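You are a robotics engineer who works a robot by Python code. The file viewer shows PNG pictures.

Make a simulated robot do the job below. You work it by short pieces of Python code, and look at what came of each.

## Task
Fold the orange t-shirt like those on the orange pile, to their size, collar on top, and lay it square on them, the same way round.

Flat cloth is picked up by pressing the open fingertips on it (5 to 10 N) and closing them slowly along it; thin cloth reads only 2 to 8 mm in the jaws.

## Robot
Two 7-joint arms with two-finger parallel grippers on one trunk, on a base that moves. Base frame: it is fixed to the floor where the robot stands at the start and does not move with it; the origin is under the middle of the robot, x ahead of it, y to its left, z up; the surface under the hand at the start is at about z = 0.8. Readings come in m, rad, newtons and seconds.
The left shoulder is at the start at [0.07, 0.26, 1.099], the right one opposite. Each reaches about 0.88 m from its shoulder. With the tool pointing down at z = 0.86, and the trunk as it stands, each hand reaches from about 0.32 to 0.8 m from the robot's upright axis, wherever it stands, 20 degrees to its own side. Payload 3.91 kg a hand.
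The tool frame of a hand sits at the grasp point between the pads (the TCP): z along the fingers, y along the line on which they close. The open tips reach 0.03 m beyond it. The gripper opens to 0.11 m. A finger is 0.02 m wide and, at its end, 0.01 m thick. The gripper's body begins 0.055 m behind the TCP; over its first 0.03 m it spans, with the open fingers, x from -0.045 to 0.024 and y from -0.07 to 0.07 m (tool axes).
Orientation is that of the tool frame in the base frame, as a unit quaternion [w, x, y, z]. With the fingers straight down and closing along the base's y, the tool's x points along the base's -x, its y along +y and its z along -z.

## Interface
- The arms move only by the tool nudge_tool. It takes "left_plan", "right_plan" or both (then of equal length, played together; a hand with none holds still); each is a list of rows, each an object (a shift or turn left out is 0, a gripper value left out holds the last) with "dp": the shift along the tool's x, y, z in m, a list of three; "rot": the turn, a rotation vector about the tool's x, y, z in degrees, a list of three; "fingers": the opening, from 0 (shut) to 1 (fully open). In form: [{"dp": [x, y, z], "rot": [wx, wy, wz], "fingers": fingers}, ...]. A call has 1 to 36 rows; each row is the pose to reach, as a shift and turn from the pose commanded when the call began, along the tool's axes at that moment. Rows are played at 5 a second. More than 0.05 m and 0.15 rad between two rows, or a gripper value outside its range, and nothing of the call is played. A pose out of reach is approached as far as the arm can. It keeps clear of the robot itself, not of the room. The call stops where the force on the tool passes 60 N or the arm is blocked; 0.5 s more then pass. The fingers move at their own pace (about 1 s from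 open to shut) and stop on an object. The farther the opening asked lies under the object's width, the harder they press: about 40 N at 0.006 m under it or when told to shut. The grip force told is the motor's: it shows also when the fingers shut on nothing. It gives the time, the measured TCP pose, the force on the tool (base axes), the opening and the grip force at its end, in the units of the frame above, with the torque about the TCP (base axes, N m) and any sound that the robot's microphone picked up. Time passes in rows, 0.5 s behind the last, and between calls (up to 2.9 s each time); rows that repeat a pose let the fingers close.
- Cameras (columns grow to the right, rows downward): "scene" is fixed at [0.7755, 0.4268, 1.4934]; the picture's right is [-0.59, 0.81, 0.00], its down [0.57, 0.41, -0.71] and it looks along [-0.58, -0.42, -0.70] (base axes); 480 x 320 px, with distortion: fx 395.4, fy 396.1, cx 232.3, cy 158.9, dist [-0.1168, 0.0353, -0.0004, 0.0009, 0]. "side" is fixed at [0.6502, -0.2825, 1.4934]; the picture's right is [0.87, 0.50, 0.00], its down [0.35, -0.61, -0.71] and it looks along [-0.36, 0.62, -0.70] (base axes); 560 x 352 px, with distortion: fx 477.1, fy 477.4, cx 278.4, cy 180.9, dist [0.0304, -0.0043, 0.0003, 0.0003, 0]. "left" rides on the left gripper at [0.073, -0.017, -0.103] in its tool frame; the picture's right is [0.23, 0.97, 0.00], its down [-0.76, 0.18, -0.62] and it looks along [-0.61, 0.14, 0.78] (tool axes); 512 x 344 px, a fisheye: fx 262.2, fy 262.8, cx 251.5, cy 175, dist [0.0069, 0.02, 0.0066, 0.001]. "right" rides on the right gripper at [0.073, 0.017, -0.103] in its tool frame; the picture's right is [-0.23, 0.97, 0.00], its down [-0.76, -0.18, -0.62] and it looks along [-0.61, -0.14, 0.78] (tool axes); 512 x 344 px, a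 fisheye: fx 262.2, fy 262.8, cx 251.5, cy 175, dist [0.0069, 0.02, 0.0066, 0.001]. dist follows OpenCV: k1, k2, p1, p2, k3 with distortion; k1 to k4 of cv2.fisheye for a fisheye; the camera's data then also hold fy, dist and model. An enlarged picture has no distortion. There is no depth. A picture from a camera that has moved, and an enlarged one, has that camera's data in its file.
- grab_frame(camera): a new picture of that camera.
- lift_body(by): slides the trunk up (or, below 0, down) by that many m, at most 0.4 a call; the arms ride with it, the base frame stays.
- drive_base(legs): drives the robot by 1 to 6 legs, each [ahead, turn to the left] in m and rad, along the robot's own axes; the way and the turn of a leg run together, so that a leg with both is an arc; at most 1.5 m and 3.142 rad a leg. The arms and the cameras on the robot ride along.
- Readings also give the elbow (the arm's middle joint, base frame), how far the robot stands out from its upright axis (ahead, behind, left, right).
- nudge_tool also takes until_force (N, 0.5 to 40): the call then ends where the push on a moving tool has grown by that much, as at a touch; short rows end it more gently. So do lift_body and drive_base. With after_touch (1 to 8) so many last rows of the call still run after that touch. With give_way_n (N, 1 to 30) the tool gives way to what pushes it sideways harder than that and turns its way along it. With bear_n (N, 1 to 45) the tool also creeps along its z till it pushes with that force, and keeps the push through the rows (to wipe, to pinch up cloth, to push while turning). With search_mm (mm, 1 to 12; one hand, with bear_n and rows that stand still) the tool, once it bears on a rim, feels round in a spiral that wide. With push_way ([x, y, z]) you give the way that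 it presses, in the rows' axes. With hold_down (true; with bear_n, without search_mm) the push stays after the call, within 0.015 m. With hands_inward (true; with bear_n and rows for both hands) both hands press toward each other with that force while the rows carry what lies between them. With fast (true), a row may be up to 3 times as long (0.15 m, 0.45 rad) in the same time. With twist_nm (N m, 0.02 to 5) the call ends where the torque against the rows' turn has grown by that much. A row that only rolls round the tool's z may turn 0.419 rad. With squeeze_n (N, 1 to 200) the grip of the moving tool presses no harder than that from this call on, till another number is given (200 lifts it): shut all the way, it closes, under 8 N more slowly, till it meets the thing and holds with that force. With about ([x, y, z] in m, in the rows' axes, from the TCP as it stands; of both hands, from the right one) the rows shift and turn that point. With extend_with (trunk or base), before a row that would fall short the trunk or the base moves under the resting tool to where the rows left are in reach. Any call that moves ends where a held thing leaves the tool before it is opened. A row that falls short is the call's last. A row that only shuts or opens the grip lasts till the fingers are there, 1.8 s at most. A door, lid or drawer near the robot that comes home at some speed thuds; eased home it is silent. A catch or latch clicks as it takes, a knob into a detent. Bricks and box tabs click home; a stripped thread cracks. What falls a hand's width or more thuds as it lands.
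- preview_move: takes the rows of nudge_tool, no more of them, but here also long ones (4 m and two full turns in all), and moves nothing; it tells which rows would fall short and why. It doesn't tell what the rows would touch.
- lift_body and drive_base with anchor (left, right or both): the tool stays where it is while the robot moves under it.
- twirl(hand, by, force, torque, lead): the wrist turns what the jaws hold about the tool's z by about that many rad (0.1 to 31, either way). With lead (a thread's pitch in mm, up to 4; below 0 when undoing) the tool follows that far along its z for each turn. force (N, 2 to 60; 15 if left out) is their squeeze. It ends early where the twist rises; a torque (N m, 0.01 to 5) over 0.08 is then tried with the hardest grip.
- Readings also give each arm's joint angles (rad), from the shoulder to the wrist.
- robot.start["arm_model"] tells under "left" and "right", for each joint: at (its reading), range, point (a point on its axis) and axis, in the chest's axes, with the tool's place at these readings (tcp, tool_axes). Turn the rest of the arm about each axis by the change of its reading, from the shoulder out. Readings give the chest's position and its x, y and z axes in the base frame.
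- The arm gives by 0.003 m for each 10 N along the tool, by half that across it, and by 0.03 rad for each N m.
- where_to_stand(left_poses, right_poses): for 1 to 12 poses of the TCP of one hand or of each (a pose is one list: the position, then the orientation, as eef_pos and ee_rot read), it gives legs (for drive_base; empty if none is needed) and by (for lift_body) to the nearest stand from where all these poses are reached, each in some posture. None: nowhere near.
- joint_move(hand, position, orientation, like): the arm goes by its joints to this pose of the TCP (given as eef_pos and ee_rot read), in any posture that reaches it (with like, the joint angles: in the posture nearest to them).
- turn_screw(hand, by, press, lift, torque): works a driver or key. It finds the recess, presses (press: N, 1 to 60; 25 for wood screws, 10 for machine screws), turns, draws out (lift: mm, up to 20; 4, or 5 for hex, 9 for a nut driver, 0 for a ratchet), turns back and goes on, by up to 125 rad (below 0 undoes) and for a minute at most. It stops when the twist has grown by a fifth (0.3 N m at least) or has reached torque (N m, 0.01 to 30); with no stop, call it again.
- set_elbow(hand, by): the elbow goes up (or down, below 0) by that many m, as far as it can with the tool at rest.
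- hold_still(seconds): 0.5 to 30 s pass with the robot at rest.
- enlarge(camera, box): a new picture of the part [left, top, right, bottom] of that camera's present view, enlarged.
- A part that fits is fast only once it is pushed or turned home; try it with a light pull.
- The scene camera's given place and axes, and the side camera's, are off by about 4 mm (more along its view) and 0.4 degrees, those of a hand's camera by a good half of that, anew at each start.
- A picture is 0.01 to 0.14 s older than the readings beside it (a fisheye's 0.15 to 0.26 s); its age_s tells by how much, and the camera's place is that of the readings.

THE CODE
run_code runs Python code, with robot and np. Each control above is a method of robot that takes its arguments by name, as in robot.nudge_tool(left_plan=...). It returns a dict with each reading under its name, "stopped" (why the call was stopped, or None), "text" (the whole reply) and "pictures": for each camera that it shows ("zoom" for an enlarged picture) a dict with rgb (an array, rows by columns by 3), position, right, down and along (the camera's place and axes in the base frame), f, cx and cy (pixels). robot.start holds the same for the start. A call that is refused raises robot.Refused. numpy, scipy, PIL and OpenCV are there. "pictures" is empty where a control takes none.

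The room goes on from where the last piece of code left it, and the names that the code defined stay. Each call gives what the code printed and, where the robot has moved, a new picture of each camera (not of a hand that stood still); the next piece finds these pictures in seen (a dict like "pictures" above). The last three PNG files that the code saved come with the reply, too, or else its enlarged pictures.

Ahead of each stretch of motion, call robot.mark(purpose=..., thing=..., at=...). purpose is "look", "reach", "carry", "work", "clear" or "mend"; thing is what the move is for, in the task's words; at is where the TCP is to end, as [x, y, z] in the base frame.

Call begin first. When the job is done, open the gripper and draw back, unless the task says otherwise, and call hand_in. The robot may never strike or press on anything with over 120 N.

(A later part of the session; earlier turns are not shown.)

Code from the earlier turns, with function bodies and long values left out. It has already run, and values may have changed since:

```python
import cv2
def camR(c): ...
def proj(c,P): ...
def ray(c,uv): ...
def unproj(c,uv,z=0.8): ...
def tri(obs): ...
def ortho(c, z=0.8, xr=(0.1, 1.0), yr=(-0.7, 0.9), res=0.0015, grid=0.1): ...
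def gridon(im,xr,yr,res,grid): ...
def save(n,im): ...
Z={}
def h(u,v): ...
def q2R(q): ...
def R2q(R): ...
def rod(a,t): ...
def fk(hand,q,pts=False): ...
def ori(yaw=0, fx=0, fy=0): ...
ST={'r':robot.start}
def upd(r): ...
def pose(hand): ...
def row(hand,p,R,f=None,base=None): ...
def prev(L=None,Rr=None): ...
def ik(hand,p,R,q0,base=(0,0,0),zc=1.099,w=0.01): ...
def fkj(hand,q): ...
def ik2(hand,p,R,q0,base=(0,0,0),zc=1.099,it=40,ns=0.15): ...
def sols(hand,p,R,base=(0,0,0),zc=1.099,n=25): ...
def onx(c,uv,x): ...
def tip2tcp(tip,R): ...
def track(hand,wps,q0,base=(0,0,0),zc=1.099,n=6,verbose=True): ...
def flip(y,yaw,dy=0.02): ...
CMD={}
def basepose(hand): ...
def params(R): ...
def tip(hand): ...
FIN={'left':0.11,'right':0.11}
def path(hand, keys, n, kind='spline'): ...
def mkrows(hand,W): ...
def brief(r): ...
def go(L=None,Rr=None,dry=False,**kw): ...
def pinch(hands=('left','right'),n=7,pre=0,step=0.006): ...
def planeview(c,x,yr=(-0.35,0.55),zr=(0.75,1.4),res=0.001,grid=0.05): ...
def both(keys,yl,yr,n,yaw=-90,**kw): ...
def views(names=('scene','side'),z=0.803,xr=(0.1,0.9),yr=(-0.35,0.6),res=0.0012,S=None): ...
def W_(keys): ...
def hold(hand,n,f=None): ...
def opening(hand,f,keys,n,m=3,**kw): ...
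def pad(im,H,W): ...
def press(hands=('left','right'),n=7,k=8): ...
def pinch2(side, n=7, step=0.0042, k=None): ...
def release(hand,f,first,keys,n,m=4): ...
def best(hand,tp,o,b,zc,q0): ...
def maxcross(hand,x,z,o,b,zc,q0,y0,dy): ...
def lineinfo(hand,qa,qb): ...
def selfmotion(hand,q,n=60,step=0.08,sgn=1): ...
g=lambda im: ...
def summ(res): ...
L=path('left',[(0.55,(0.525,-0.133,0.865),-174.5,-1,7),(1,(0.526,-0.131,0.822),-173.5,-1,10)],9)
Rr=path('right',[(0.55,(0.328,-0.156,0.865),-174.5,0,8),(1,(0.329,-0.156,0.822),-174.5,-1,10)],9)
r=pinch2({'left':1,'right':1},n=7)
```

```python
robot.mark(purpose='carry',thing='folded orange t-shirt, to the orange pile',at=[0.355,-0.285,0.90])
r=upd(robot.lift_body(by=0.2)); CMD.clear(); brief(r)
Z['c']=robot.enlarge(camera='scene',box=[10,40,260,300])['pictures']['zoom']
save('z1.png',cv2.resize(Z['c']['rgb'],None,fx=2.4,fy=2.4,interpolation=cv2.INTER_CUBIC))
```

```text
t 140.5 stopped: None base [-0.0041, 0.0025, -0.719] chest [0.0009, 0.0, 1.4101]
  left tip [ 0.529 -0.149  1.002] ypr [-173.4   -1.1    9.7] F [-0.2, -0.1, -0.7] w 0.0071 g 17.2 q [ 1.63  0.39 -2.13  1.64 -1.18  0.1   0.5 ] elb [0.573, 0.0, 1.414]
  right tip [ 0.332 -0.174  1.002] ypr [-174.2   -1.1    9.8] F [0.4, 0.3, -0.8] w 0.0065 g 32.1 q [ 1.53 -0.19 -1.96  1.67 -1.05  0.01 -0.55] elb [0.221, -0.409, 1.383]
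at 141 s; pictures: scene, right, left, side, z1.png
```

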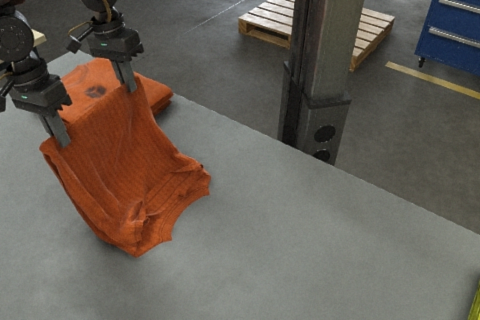

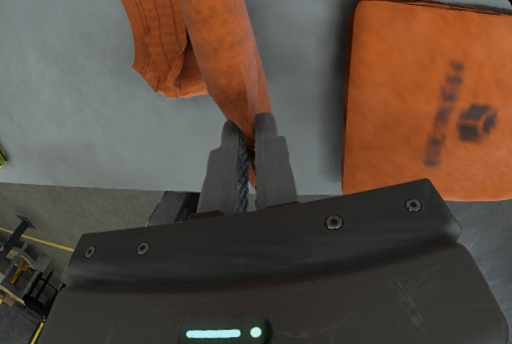

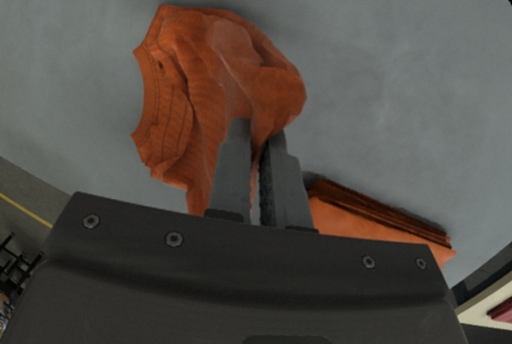

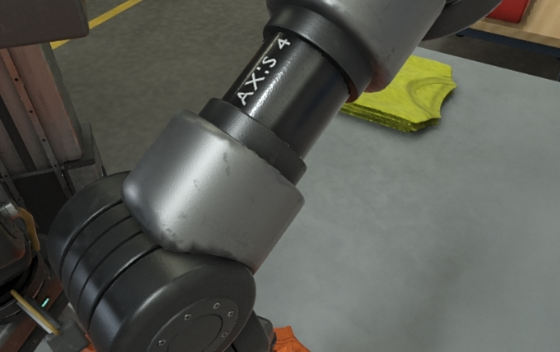

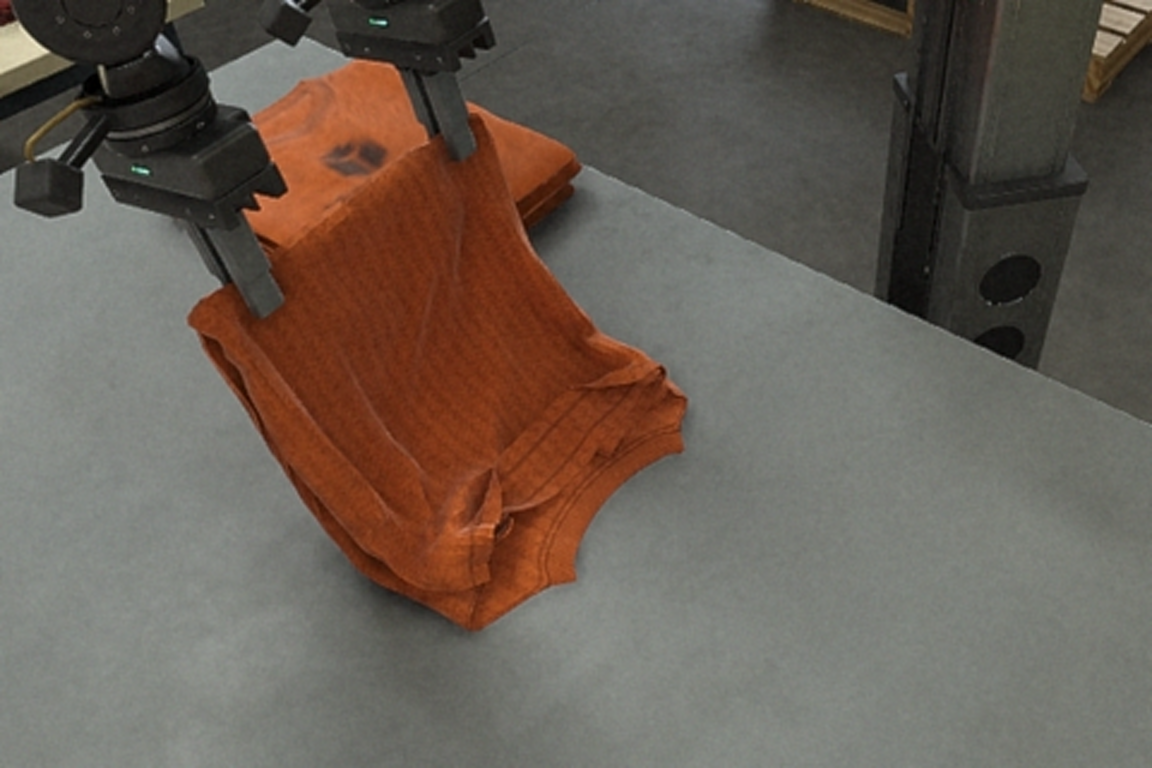

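```python
L=path('left',[(0.3,(0.47,-0.185,1.15),-176,0,0),(0.55,(0.40,-0.32,1.212),-179,0,-18),(1,(0.356,-0.635,1.21),-180,0,-46)],30)
Rr=path('right',[(0.3,(0.272,-0.199,1.15),-176,0,3),(0.55,(0.2015,-0.324,1.212),-179,0,-8),(1,(0.157,-0.635,1.21),-180,0,-28)],30)
r=go(L,Rr,dry=True)
b=(0,0,-41.2); q=np.array(ST['r']['left_joint angles']); cam=np.array([0.6502,-0.2825,1.4934]); dm=[]
for p,R,f in L:
    q,e,a,P=ik2('left',p,R,q,b,1.41,it=12,ns=0.03)
    pts=np.vstack([np.linspace(P[i],P[i+1],8) for i in range(2,6)]); dm.append(np.linalg.norm(pts-cam,axis=1).min())
print(np.round(dm,2)); print([round(float(np.linalg.norm((a[0]+.03*a[1][:,2])-(c[0]+.03*c[1][:,2]))),3) for a,c in zip(L[::3],Rr[::3])])
```

```text
left max step [0.028 0.055]
right max step [0.028 0.034]
every row is in reach
[0.24 0.24 0.23 0.23 0.22 0.22 0.22 0.22 0.22 0.23 0.23 0.24 0.24 0.25 0.25 0.25 0.25 0.25 0.24 0.24 0.24 0.24 0.24 0.24 0.25 0.25 0.26 0.27 0.28 0.28]
[0.199, 0.199, 0.199, 0.198, 0.198, 0.199, 0.199, 0.199, 0.199, 0.199]
at 141 s; pictures: scene, side
```

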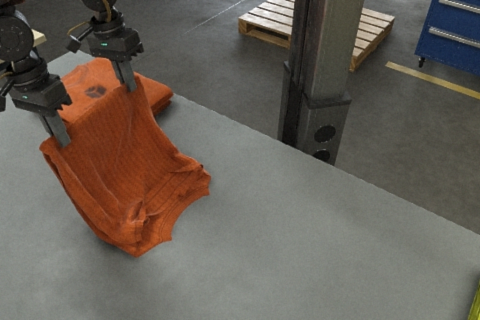

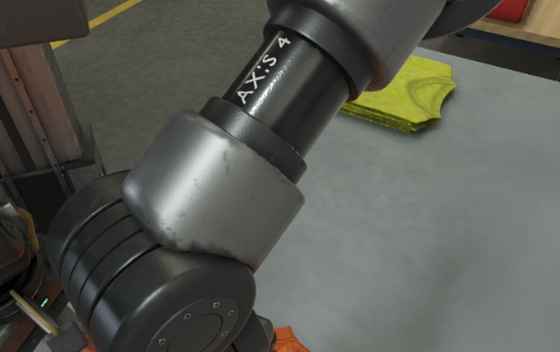

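```python
L=path('left',[(0.3,(0.47,-0.185,1.15),-176,0,0),(0.55,(0.40,-0.32,1.212),-179,0,-18),(1,(0.356,-0.635,1.21),-180,0,-45)],32)
Rr=path('right',[(0.3,(0.272,-0.199,1.15),-176,0,2),(0.55,(0.2015,-0.324,1.212),-179,0,-12),(1,(0.157,-0.635,1.21),-180,0,-35)],32)
r=go(L,Rr,dry=True)
if 'short' not in r['text']:
    r=go(L,Rr)
    Z['c']=robot.enlarge(camera='scene',box=[0,0,190,160])['pictures']['zoom']
    save('z1.png',cv2.resize(Z['c']['rgb'],None,fx=2.4,fy=2.4,interpolation=cv2.INTER_CUBIC))
```

```text
left max step [0.026 0.051]
right max step [0.026 0.04 ]
every row is in reach
t 148.2 stopped: None base [-0.0041, 0.0025, -0.719] chest [0.0002, -0.0004, 1.409]
  left tip [ 0.354 -0.636  1.208] ypr [179.9   0.2 -44.8] F [-0.1, -0.1, -0.7] w 0.0071 g 16.8 q [ 1.7  -0.34 -1.86  0.81 -0.67  0.02  0.44] elb [0.381, -0.194, 1.445]
  right tip [ 0.154 -0.636  1.209] ypr [179.9  -0.  -34.7] F [-0.5, 0.5, -0.5] w 0.0062 g 31.5 q [ 2.19  0.52 -2.36  2.13 -1.33 -0.22 -0.82] elb [-0.012, -0.559, 1.589]
at 148 s; pictures: scene, right, left, side, z1.png
```

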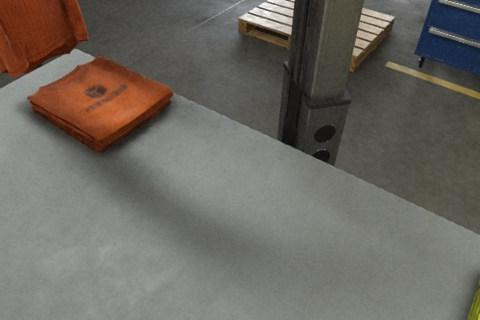

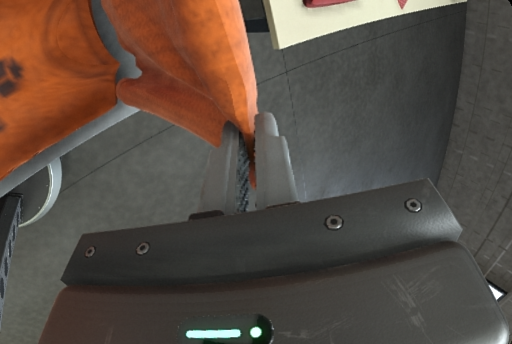

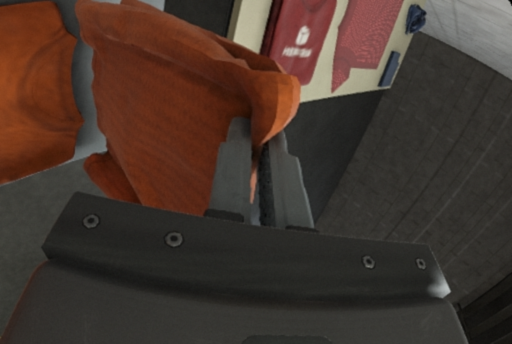

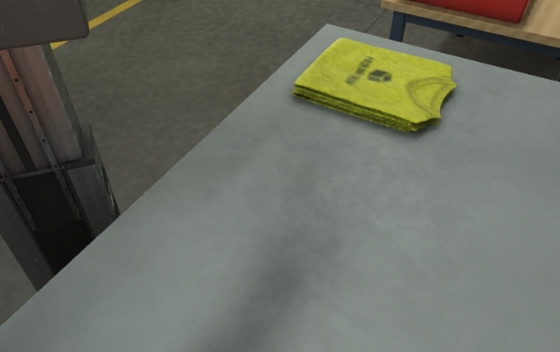

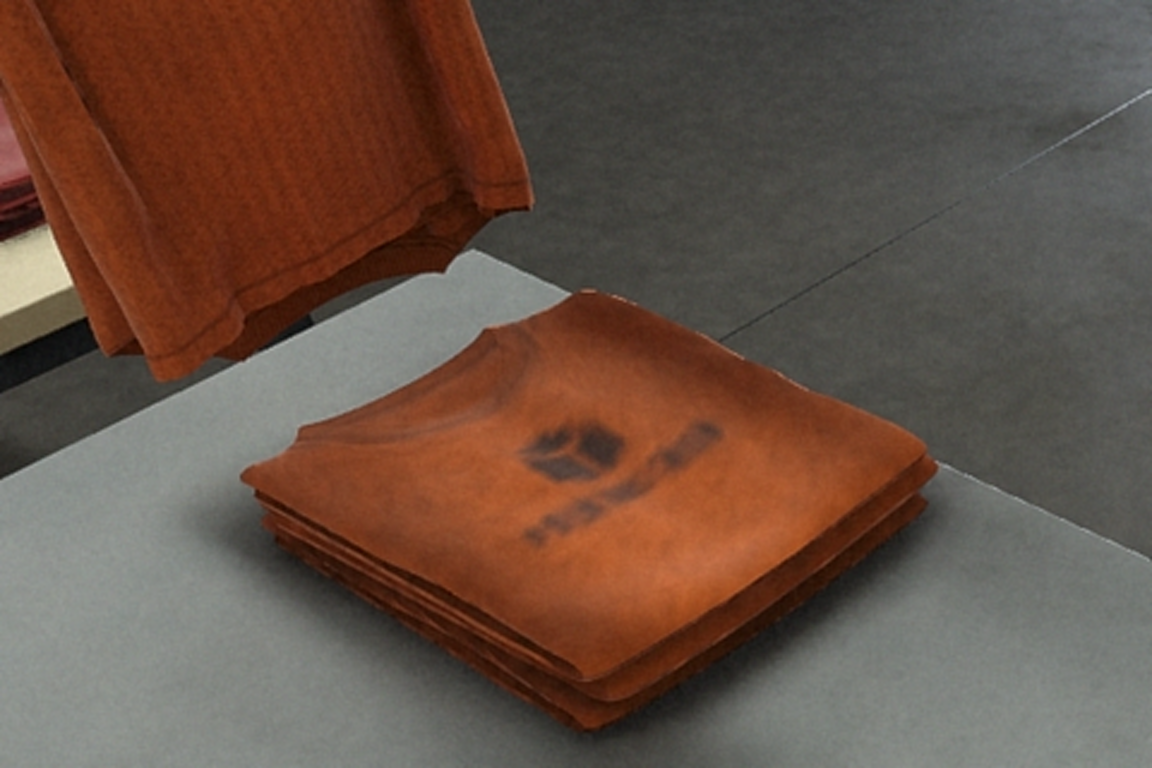

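```python
def hh(u,v,s=2.4): return ((u+.5)/s-.5,(v+.5)/s-.5)
def ony(c,uv,y):
    d=ray(c,uv)[0]; p=np.array(c['position']); return p+d*(y-p[1])/d[1]
print('near hem',tri([(Z['c'],hh(531,208)),(seen['left'],(85,162)),(seen['right'],(118,92))]))
print('far hem',tri([(Z['c'],hh(160,378)),(seen['left'],(80,32))]))
for y in (-0.64,-0.66): print(y,[ony(Z['c'],hh(*p),y) for p in ((105,356),(240,360),(445,272))])
Z['a']=robot.enlarge(camera='left',box=[0,0,300,240])['pictures']['zoom']
Z['b']=robot.enlarge(camera='right',box=[0,0,300,240])['pictures']['zoom']
save('z1.png',cv2.resize(np.hstack([g(Z['a']['rgb']),g(Z['b']['rgb'])]),None,fx=1.3,fy=1.3,interpolation=cv2.INTER_CUBIC))
```

```text
near hem (array([ 0.152, -0.589,  0.919]), [0.0067, 0.0026, 0.0052])
far hem (array([ 0.379, -0.611,  0.91 ]), [0.0213, 0.0213])
-0.64 [array([ 0.414, -0.64 ,  0.921]), array([ 0.342, -0.64 ,  0.882]), array([ 0.19 , -0.64 ,  0.875])]
-0.66 [array([ 0.407, -0.66 ,  0.911]), array([ 0.333, -0.66 ,  0.871]), array([ 0.179, -0.66 ,  0.863])]
at 149 s; pictures: z1.png
```

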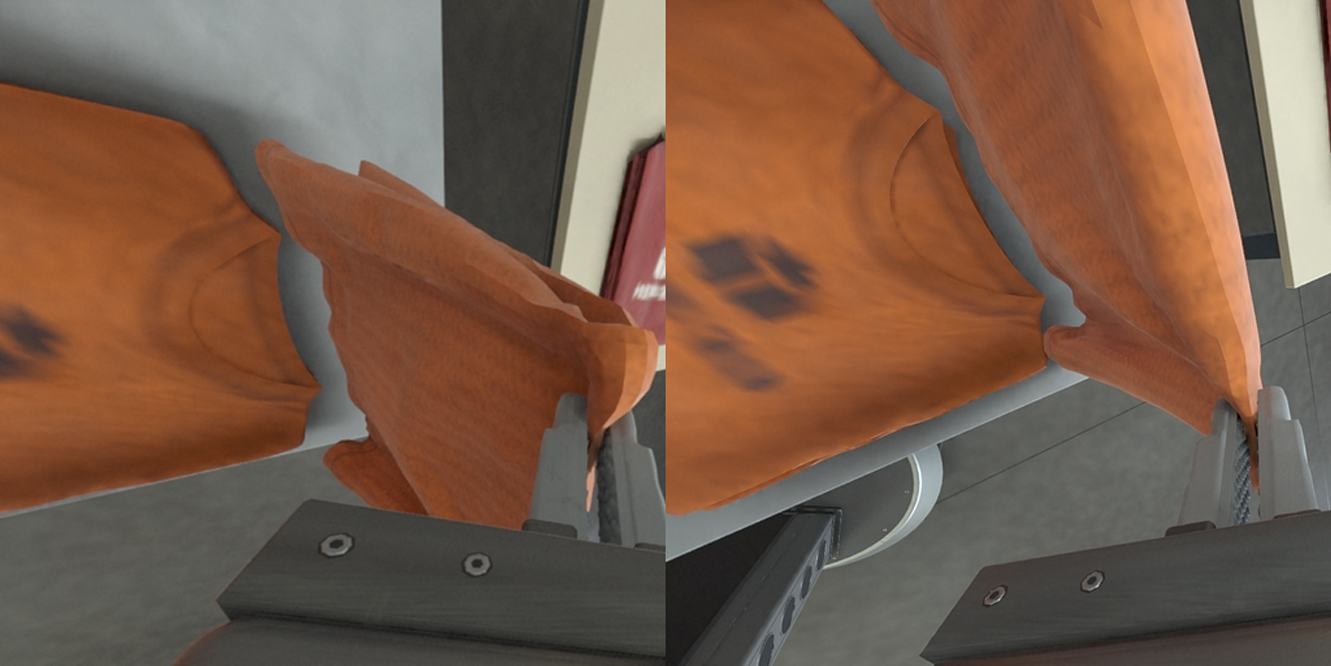

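```python
ks=[(0.18,-0.632,1.158),(0.36,-0.585,1.127),(0.7,-0.475,1.045),(1,-0.39,0.978)]
L=path('left',[(u,(0.351,y-0.002,z-0.004),-180,0,f) for (u,y,z),f in zip(ks,(-44,-42,-38,-35))],24)
Rr=path('right',[(u,(0.152,y+0.002,z+0.002),-180,0,f) for (u,y,z),f in zip(ks,(-35,-33,-28,-25))],24)
r=go(L,Rr,dry=True)
if 'short' not in r['text']:
    robot.mark(purpose='carry',thing='folded orange t-shirt: lay it on the orange pile',at=[0.354,-0.26,0.90])
    r=go(L,Rr)
    Z['c']=robot.enlarge(camera='scene',box=[0,20,190,160])['pictures']['zoom']
    save('z1.png',cv2.resize(Z['c']['rgb'],None,fx=2.4,fy=2.4,interpolation=cv2.INTER_CUBIC))
```

```text
left max step [0.021 0.011]
right max step [0.02  0.013]
every row is in reach
t 154.1 stopped: None base [-0.0041, 0.0025, -0.721] chest [0.0005, 0.0001, 1.4108]
  left tip [ 0.352 -0.391  0.975] ypr [179.8   0.2 -34.7] F [0.0, -0.4, -0.5] w 0.0071 g 16.1 q [ 1.42  0.11 -2.09  1.68 -0.52 -0.56  0.5 ] elb [0.513, -0.087, 1.341]
  right tip [ 0.154 -0.387  0.981] ypr [-180.     0.2  -24.7] F [-0.2, 0.3, -0.4] w 0.0062 g 31.5 q [ 1.61 -0.13 -2.43  2.23 -1.29 -0.47  0.09] elb [0.2079, -0.435, 1.4]
at 154 s; pictures: scene, right, left, side, z1.png
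```

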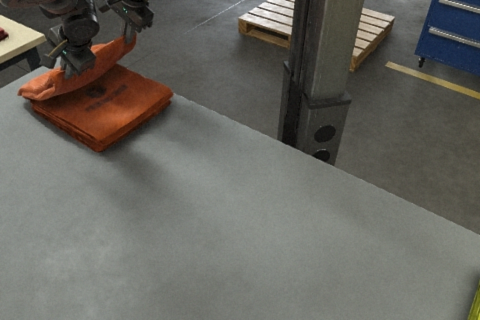

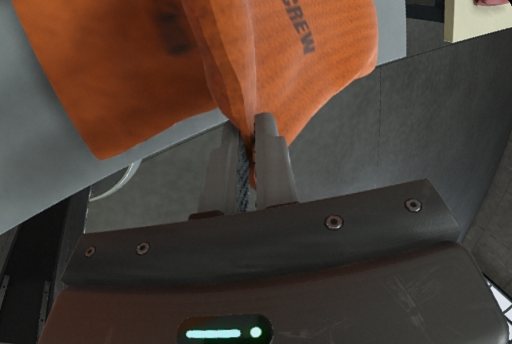

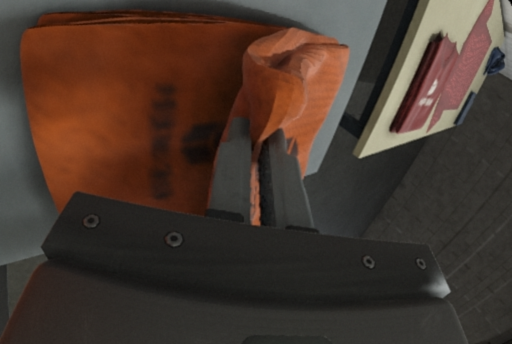

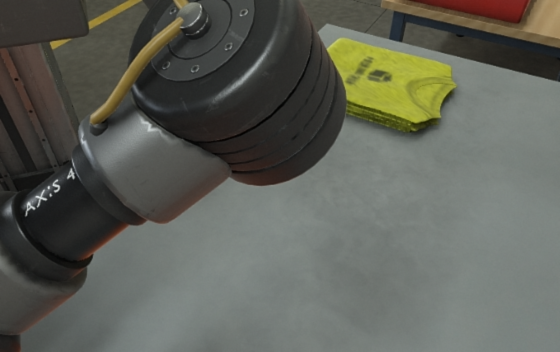

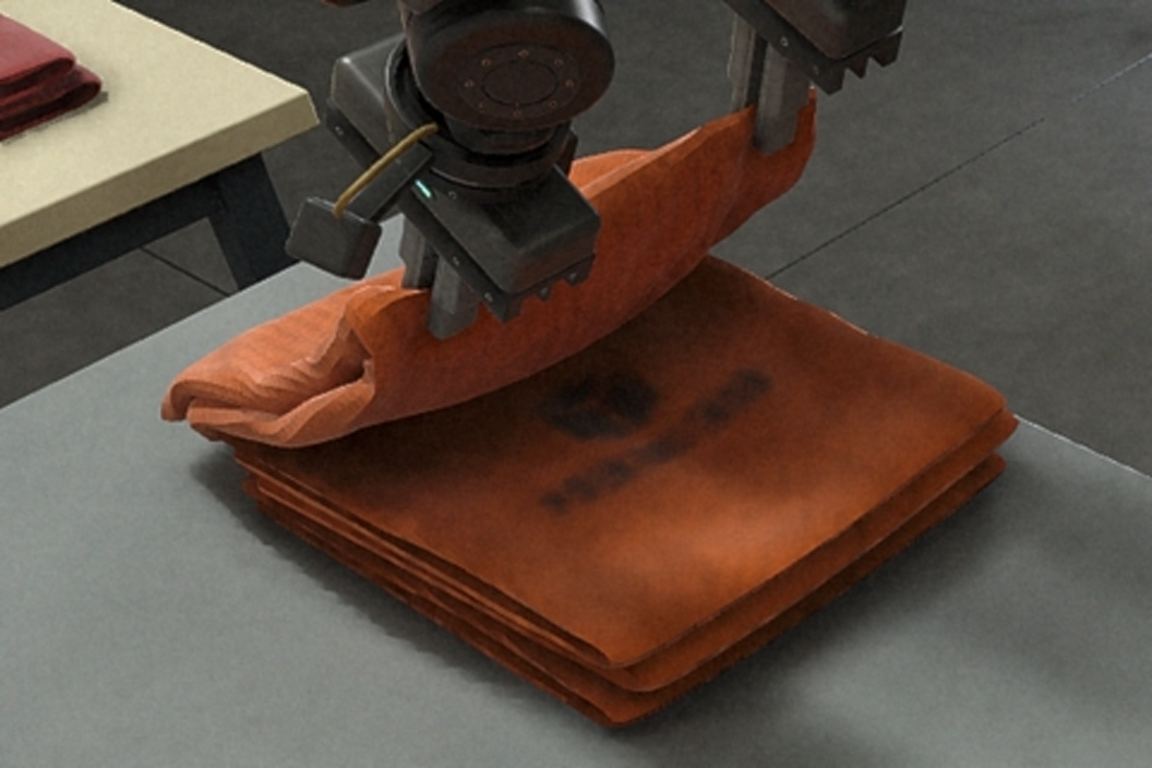

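```python
print('far shoulder',tri([(Z['c'],hh(163,417)),(seen['left'],(348,47))]))
for z in (0.855,0.865): print(z,unproj(seen['right'],(375,68),z),unproj(seen['left'],(348,47),z))
Z['a']=robot.enlarge(camera='left',box=[200,0,400,200])['pictures']['zoom']
Z['b']=robot.enlarge(camera='right',box=[200,0,420,180])['pictures']['zoom']
save('z1.png',cv2.resize(np.hstack([g(Z['a']['rgb']),g(Z['b']['rgb'])]),None,fx=1.3,fy=1.3,interpolation=cv2.INTER_CUBIC))
save('v1.png',np.hstack([ortho(seen[c],z=0.85,xr=(0.05,0.47),yr=(-0.68,-0.22),res=0.0008,grid=0.05) for c in ('left','right')]))
```

```text
far shoulder (array([ 0.392, -0.653,  0.834]), [0.0061, 0.0061])
0.855 [ 0.105 -0.629  0.855] [ 0.395 -0.633  0.855]
0.865 [ 0.11  -0.618  0.865] [ 0.397 -0.618  0.865]
at 157 s; pictures: z1.png, v1.png
```

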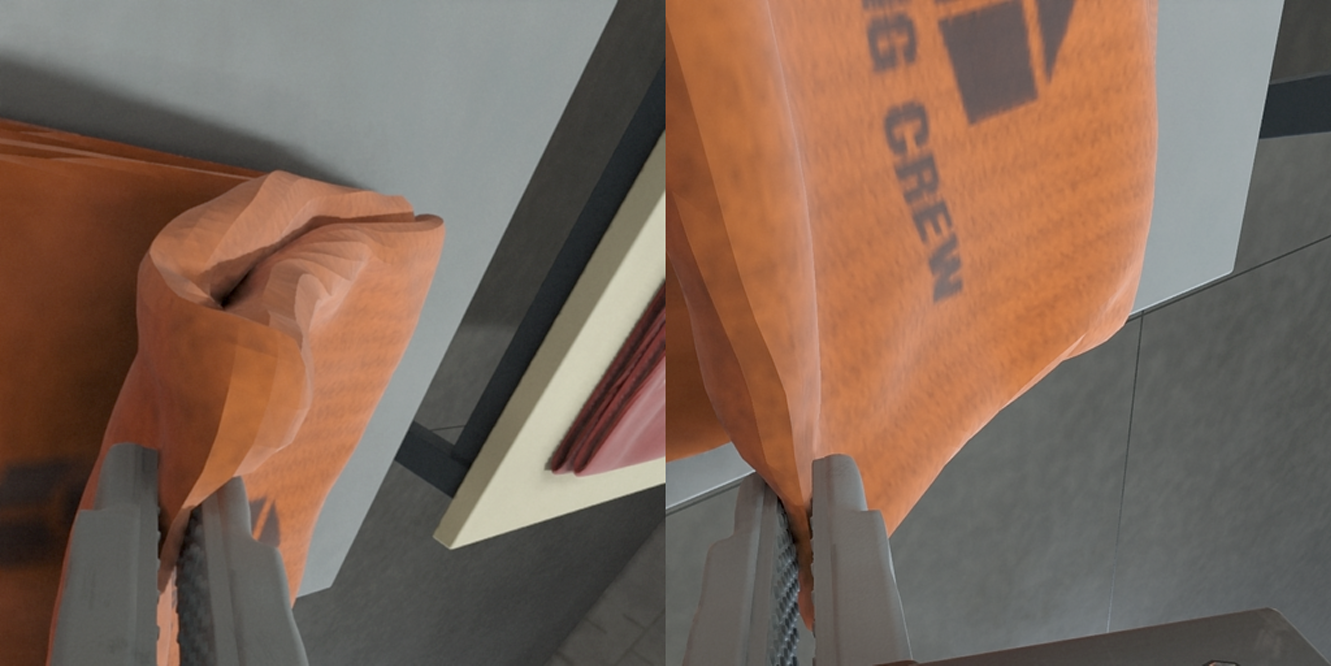

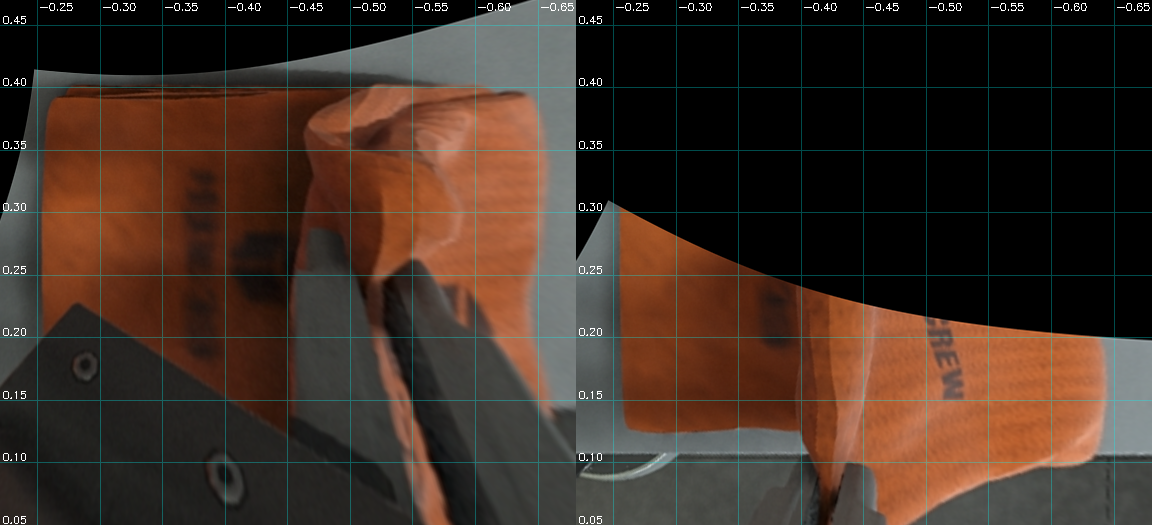

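```python
L=path('left',[(0.55,(0.353,-0.32,0.918),-180,0,-42),(1,(0.354,-0.274,0.876),-180,0,-48)],12)
for fx,fy in ((0,-30),(0,-25),(-6,-25),(0,-20),(0,-15),(0,-10)):
    Rr=path('right',[(0.55,(0.154,-0.318,0.92),-180,fx/2,(fy-25)/2),(1,(0.155,-0.272,0.876),-180,fx,fy)],12)
    print(fx,fy); r=go(L,Rr,dry=True)
    if 'short' not in r['text']:
        r=go(L,Rr); break
Z['c']=robot.enlarge(camera='scene',box=[0,20,190,160])['pictures']['zoom']
save('z1.png',cv2.resize(Z['c']['rgb'],None,fx=2.4,fy=2.4,interpolation=cv2.INTER_CUBIC))
```

```text
0 -30
left max step [0.018 0.023]
right max step [0.018 0.01 ]
right hand would fall short: row 10, 11, 12 (row 10: joint 2, 5 at its end (1 is at the shoulder); short by 0.008 m and 0.017 rad; the last pose is in reach with the trunk moved by -0.4 m; with extend_with the robot looks for a place from which the rows are in reach)
0 -25
left max step [0.018 0.023]
right max step [0.017 0.   ]
every row is in reach
t 162.7 stopped: None base [-0.0041, 0.0025, -0.719] chest [0.0003, -0.0002, 1.4092]
  left tip [ 0.355 -0.273  0.877] ypr [179.9  -0.1 -47.6] F [-0.1, -0.7, 0.1] w 0.0071 g 17.0 q [ 0.96  0.47 -2.12  1.78  0.28 -0.67 -0.39] elb [0.53, 0.079, 1.195]
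  right tip [ 0.157 -0.271  0.878] ypr [180.    0.1 -24.8] F [0.0, -0.4, 1.6] w 0.0065 g 31.9 q [ 1.24 -0.39 -2.47  1.89 -1.4  -0.48  0.2 ] elb [0.226, -0.328, 1.276]
at 163 s; pictures: scene, right, left, side, z1.png
```

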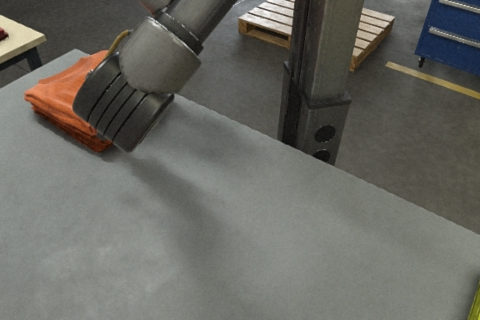

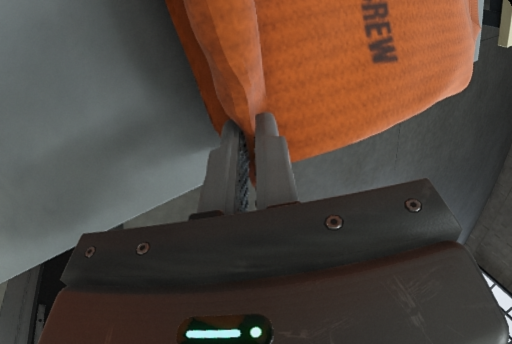

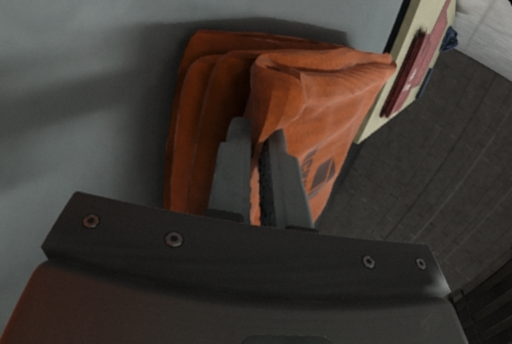

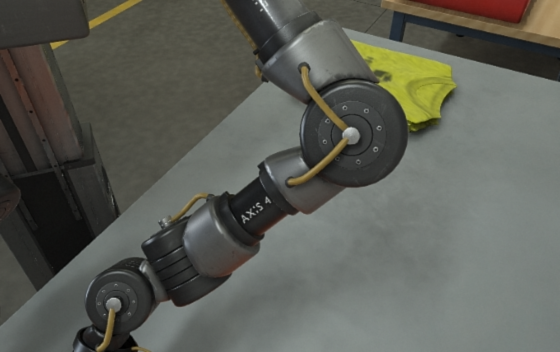

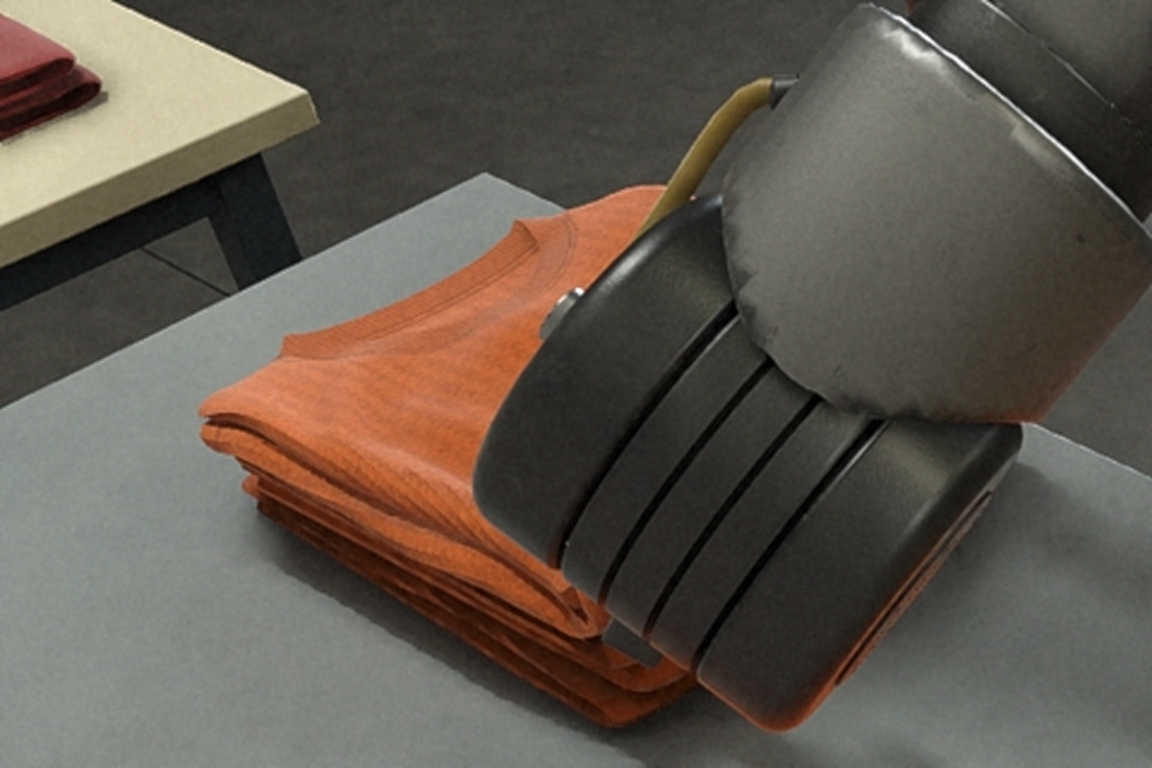

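```python
print('far shoulder',tri([(Z['c'],hh(199,412)),(seen['left'],(396,62))]))
for z in (0.86,0.87,0.88): print(z,unproj(Z['c'],[hh(199,412),hh(286,337),hh(516,221),hh(640,186)],z).round(3).tolist())
Z['a']=robot.enlarge(camera='left',box=[150,10,420,240])['pictures']['zoom']
Z['b']=robot.enlarge(camera='right',box=[150,0,500,240])['pictures']['zoom']
save('z1.png',cv2.resize(np.hstack([g(Z['a']['rgb']),g(Z['b']['rgb'])]),None,fx=1.3,fy=1.3,interpolation=cv2.INTER_CUBIC))
save('v1.png',np.hstack([ortho(c,z=0.87,xr=(0.05,0.47),yr=(-0.68,-0.22),res=0.0008,grid=0.05) for c in (Z['c'],seen['right'])]))
```

```text
far shoulder (array([ 0.406, -0.558,  0.88 ]), [0.0012, 0.0012])
0.86 [[0.395, -0.589, 0.86], [0.325, -0.615, 0.86], [0.17, -0.613, 0.86], [0.099, -0.586, 0.86]]
0.87 [[0.401, -0.573, 0.87], [0.333, -0.598, 0.87], [0.18, -0.597, 0.87], [0.11, -0.57, 0.87]]
0.88 [[0.407, -0.557, 0.88], [0.34, -0.582, 0.88], [0.189, -0.581, 0.88], [0.12, -0.554, 0.88]]
at 164 s; pictures: z1.png, v1.png
```

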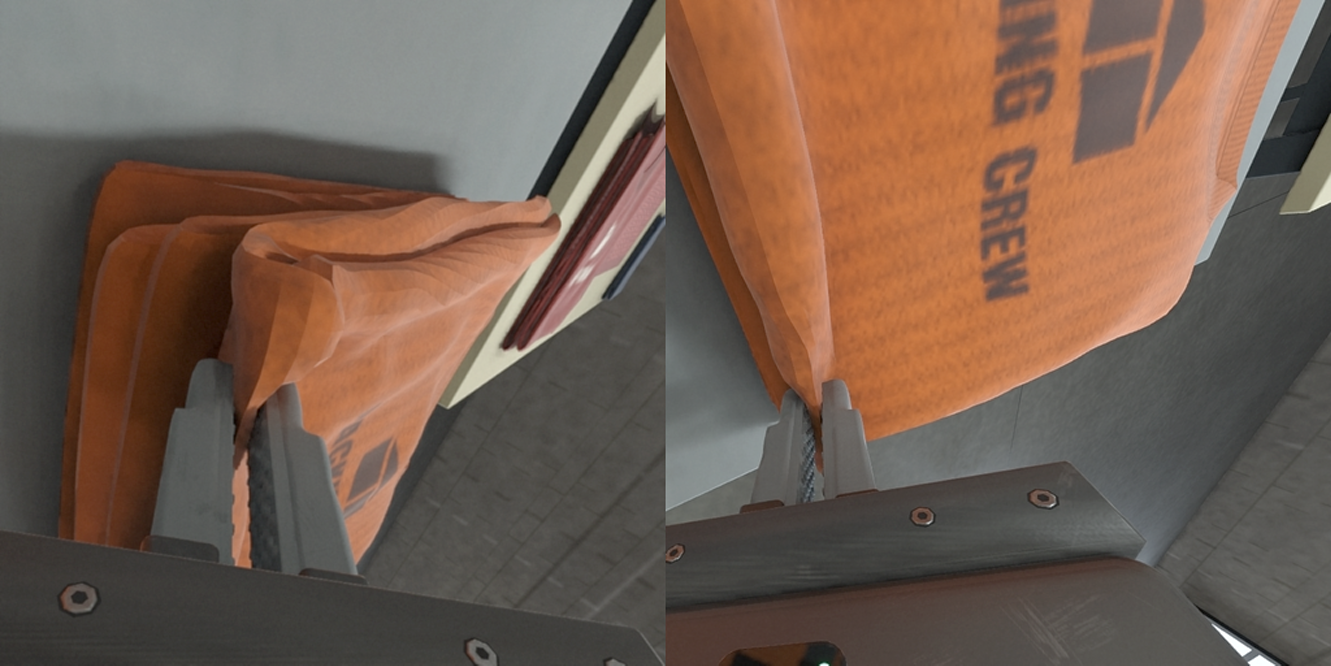

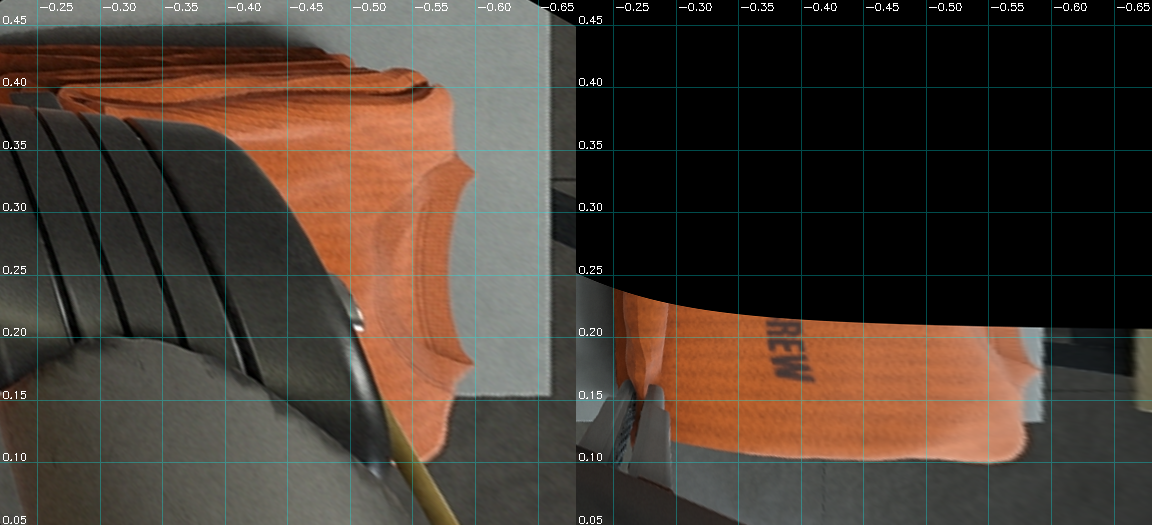

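```python
L=release('left',0.04,((0.355,-0.270,0.885),-180,0,-47),[(0.4,(0.357,-0.232,0.915),-180,0,-42),(1,(0.40,-0.19,1.0),-180,0,-20,0.05)],12)
for yr,f1,f2 in ((-0.262,-20,-5),(-0.266,-18,0),(-0.27,-15,0)):
    Rr=release('right',0.045,((0.157,-0.271,0.886),-180,0,-23),[(0.4,(0.158,yr,0.925),-180,0,f1),(1,(0.17,yr,1.0),-180,0,f2,0.05)],12)
    r=go(L,Rr,dry=True)
    if 'short' not in r['text']:
        robot.mark(purpose='clear',thing='folded orange t-shirt on the orange pile',at=L[-1][0].tolist())
        r=go(L,Rr); break
Z['c']=robot.enlarge(camera='scene',box=[0,20,190,160])['pictures']['zoom']
save('z1.png',cv2.resize(Z['c']['rgb'],None,fx=2.4,fy=2.4,interpolation=cv2.INTER_CUBIC))
```

```text
left max step [0.019 0.074]
right max step [0.014 0.051]
every row is in reach
t 167.7 stopped: None base [-0.0041, 0.0025, -0.719] chest [0.0006, 0.0002, 1.4096]
  left tip [ 0.4   -0.19   1.001] ypr [-179.9    0.1  -19.8] F [-0.3, -0.1, -0.3] w 0.0502 g 0.0 q [ 1.56  0.45 -2.13  2.18 -0.82 -0.56  0.68] elb [0.582, 0.024, 1.39]
  right tip [ 0.17  -0.262  1.   ] ypr [179.5   0.2  -4.8] F [-0.1, 0.3, -0.3] w 0.0493 g 0.1 q [ 1.56 -0.07 -2.11  2.29 -1.25 -0.35  0.04] elb [0.199, -0.449, 1.389]
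at 168 s; pictures: scene, right, left, side, z1.png
```

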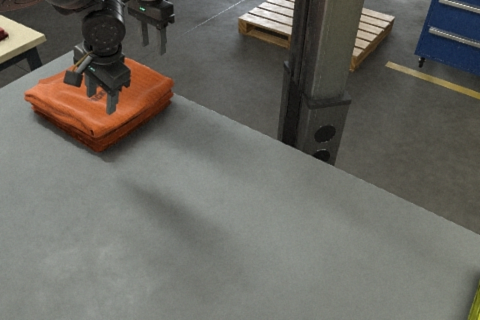

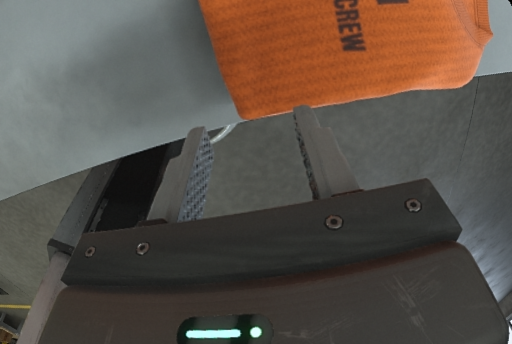

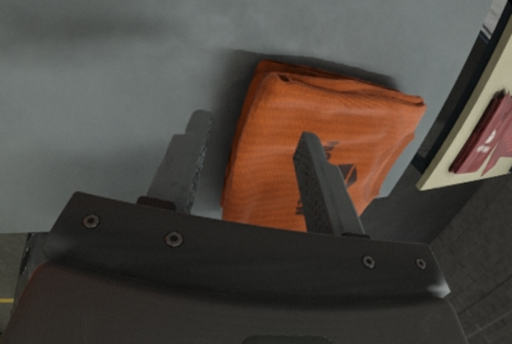

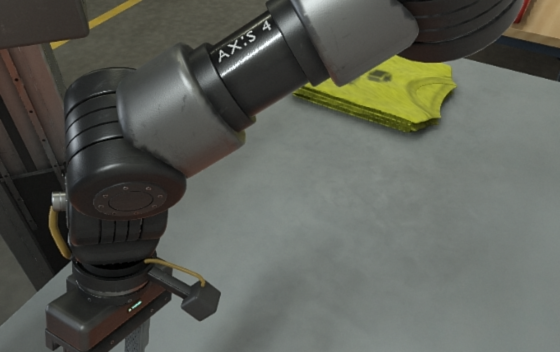

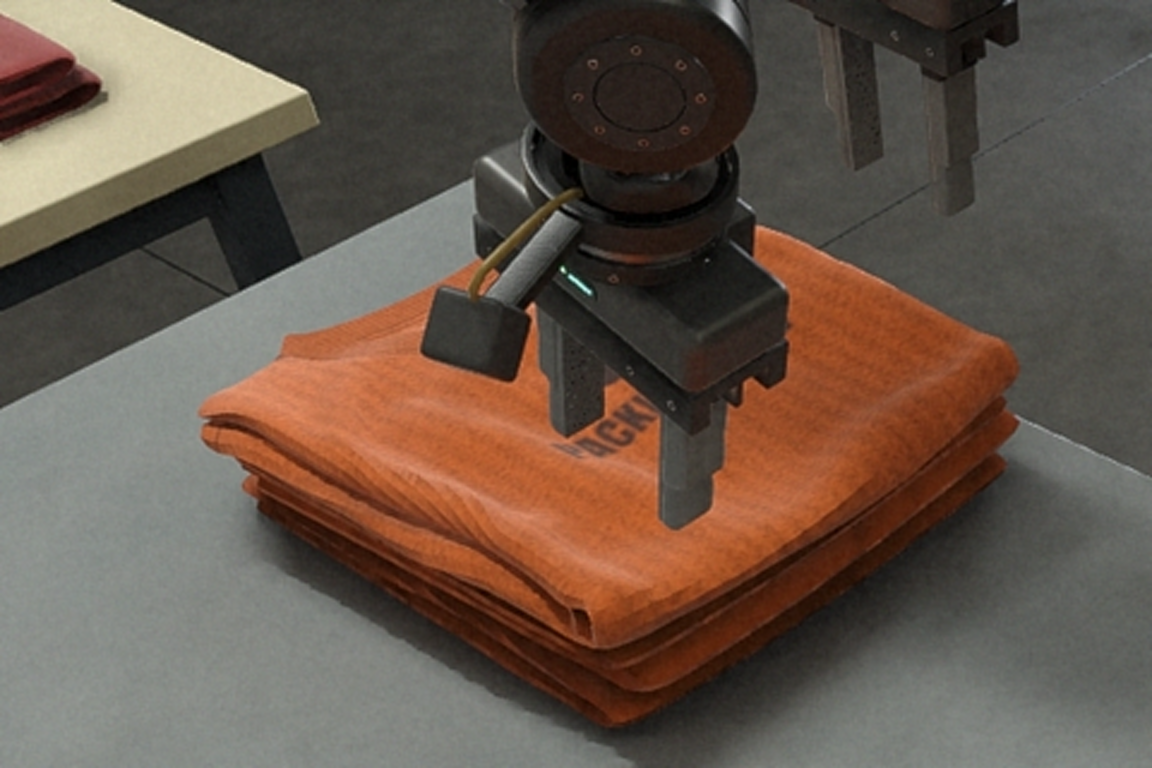

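```python
Z['a']=robot.enlarge(camera='left',box=[200,40,440,250])['pictures']['zoom']
Z['b']=robot.enlarge(camera='right',box=[180,0,510,150])['pictures']['zoom']
save('z1.png',cv2.resize(np.hstack([g(Z['a']['rgb']),g(Z['b']['rgb'])]),None,fx=1.3,fy=1.3,interpolation=cv2.INTER_CUBIC))
def outline(im,xr,yr,res):
    P=[(0.117,-0.255),(0.392,-0.258),(0.396,-0.583),(0.341,-0.596),(0.197,-0.598),(0.117,-0.586)]
    pts=np.array([[(yr[1]-y)/res,(xr[1]-x)/res] for x,y in P]).round().astype(np.int32)
    cv2.polylines(im,[pts],True,(0,0,255),1); return im
xr,yr,res=(0.05,0.47),(-0.65,-0.2),0.001
save('v1.png',np.hstack([outline(ortho(c,z=0.872,xr=xr,yr=yr,res=res,grid=0.05),xr,yr,res) for c in (Z['c'],seen['left'],seen['right'])]))
print('near fold corner',tri([(Z['c'],hh(1012,352)),(seen['right'],(242,119))]))
print('far fold corner',tri([(Z['c'],hh(590,612)),(seen['left'],(272,73))]))
print('far shoulder',tri([(Z['c'],hh(199,412)),(seen['left'],(426,104))]))
```

```text
near fold corner (array([ 0.128, -0.25 ,  0.886]), [0.0001, 0.0001])
far fold corner (array([ 0.407, -0.244,  0.903]), [0.0007, 0.0007])
far shoulder (array([ 0.406, -0.559,  0.88 ]), [0.0013, 0.0013])
at 168 s; pictures: z1.png, v1.png
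```

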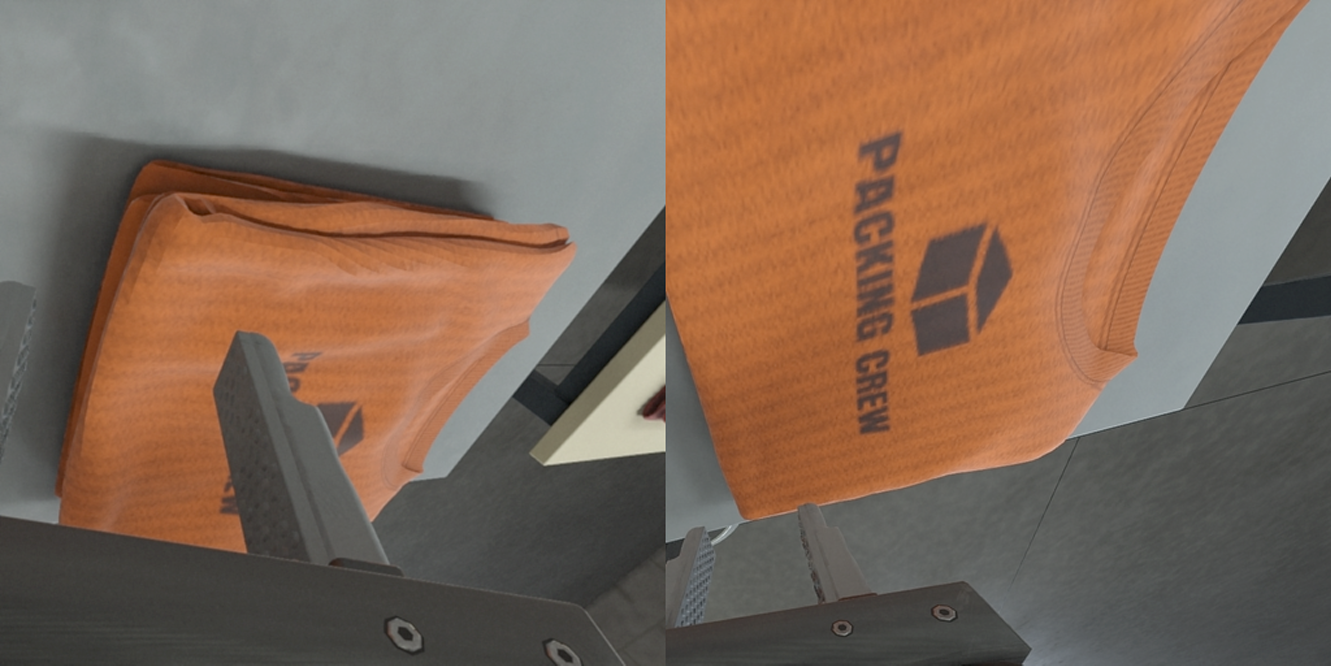

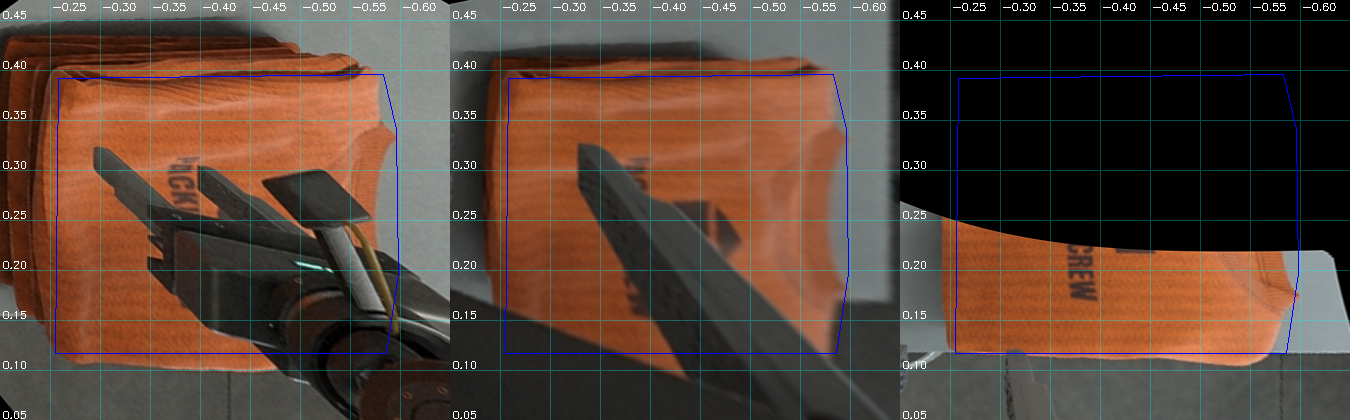

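```python
def ha(u,v): return ((u+.5)/1.3-.5,(v+.5)/1.3-.5)
def hb(u,v): return ((u+.5)/1.3-.5-512,(v+.5)/1.3-.5)
print('P',tri([(Z['a'],ha(320,354)),(Z['b'],hb(900,133))]))
print('near neck',tri([(Z['a'],ha(423,471)),(Z['b'],hb(1137,357))]))
print('far neck',tri([(Z['a'],ha(528,336)),(Z['c'],hh(286,337))]))
L=path('left',[(1,(0.50,-0.08,1.08),-178,0,0,0.11)],10)
Rr=path('right',[(1,(0.21,-0.27,1.10),-180,0,0,0.11)],10)
r=go(L,Rr,dry=True)
if 'short' not in r['text']:
    robot.mark(purpose='clear',thing='folded orange t-shirt on the orange pile',at=L[-1][0].tolist())
    r=go(L,Rr)
    Z['c']=robot.enlarge(camera='scene',box=[0,20,190,160])['pictures']['zoom']
    save('z1.png',cv2.resize(Z['c']['rgb'],None,fx=2.4,fy=2.4,interpolation=cv2.INTER_CUBIC))
```

```text
P (array([ 0.318, -0.388,  0.884]), [0.0007, 0.0007])
near neck (array([ 0.17 , -0.614,  0.863]), [0.0017, 0.0017])
far neck (array([ 0.331, -0.601,  0.871]), [0.0022, 0.0022])
left max step [0.02  0.042]
right max step [0.013 0.011]
every row is in reach
t 170.2 stopped: None base [-0.0041, 0.0025, -0.719] chest [0.0004, -0.0003, 1.41]
  left tip [ 0.501 -0.081  1.082] ypr [-178.2    0.3    0.3] F [0.1, -0.1, -0.3] w 0.1082 g 0.0 q [ 1.88  0.64 -2.19  2.17 -1.09 -0.03  0.62] elb [0.592, 0.102, 1.489]
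  right tip [ 0.21  -0.272  1.1  ] ypr [179.8  -0.    0. ] F [-0.4, 0.2, -0.2] w 0.1082 g 0.0 q [ 1.79  0.06 -1.9   2.3  -1.19 -0.04 -0.09] elb [0.164, -0.483, 1.484]
at 170 s; pictures: scene, right, left, side, z1.png
```

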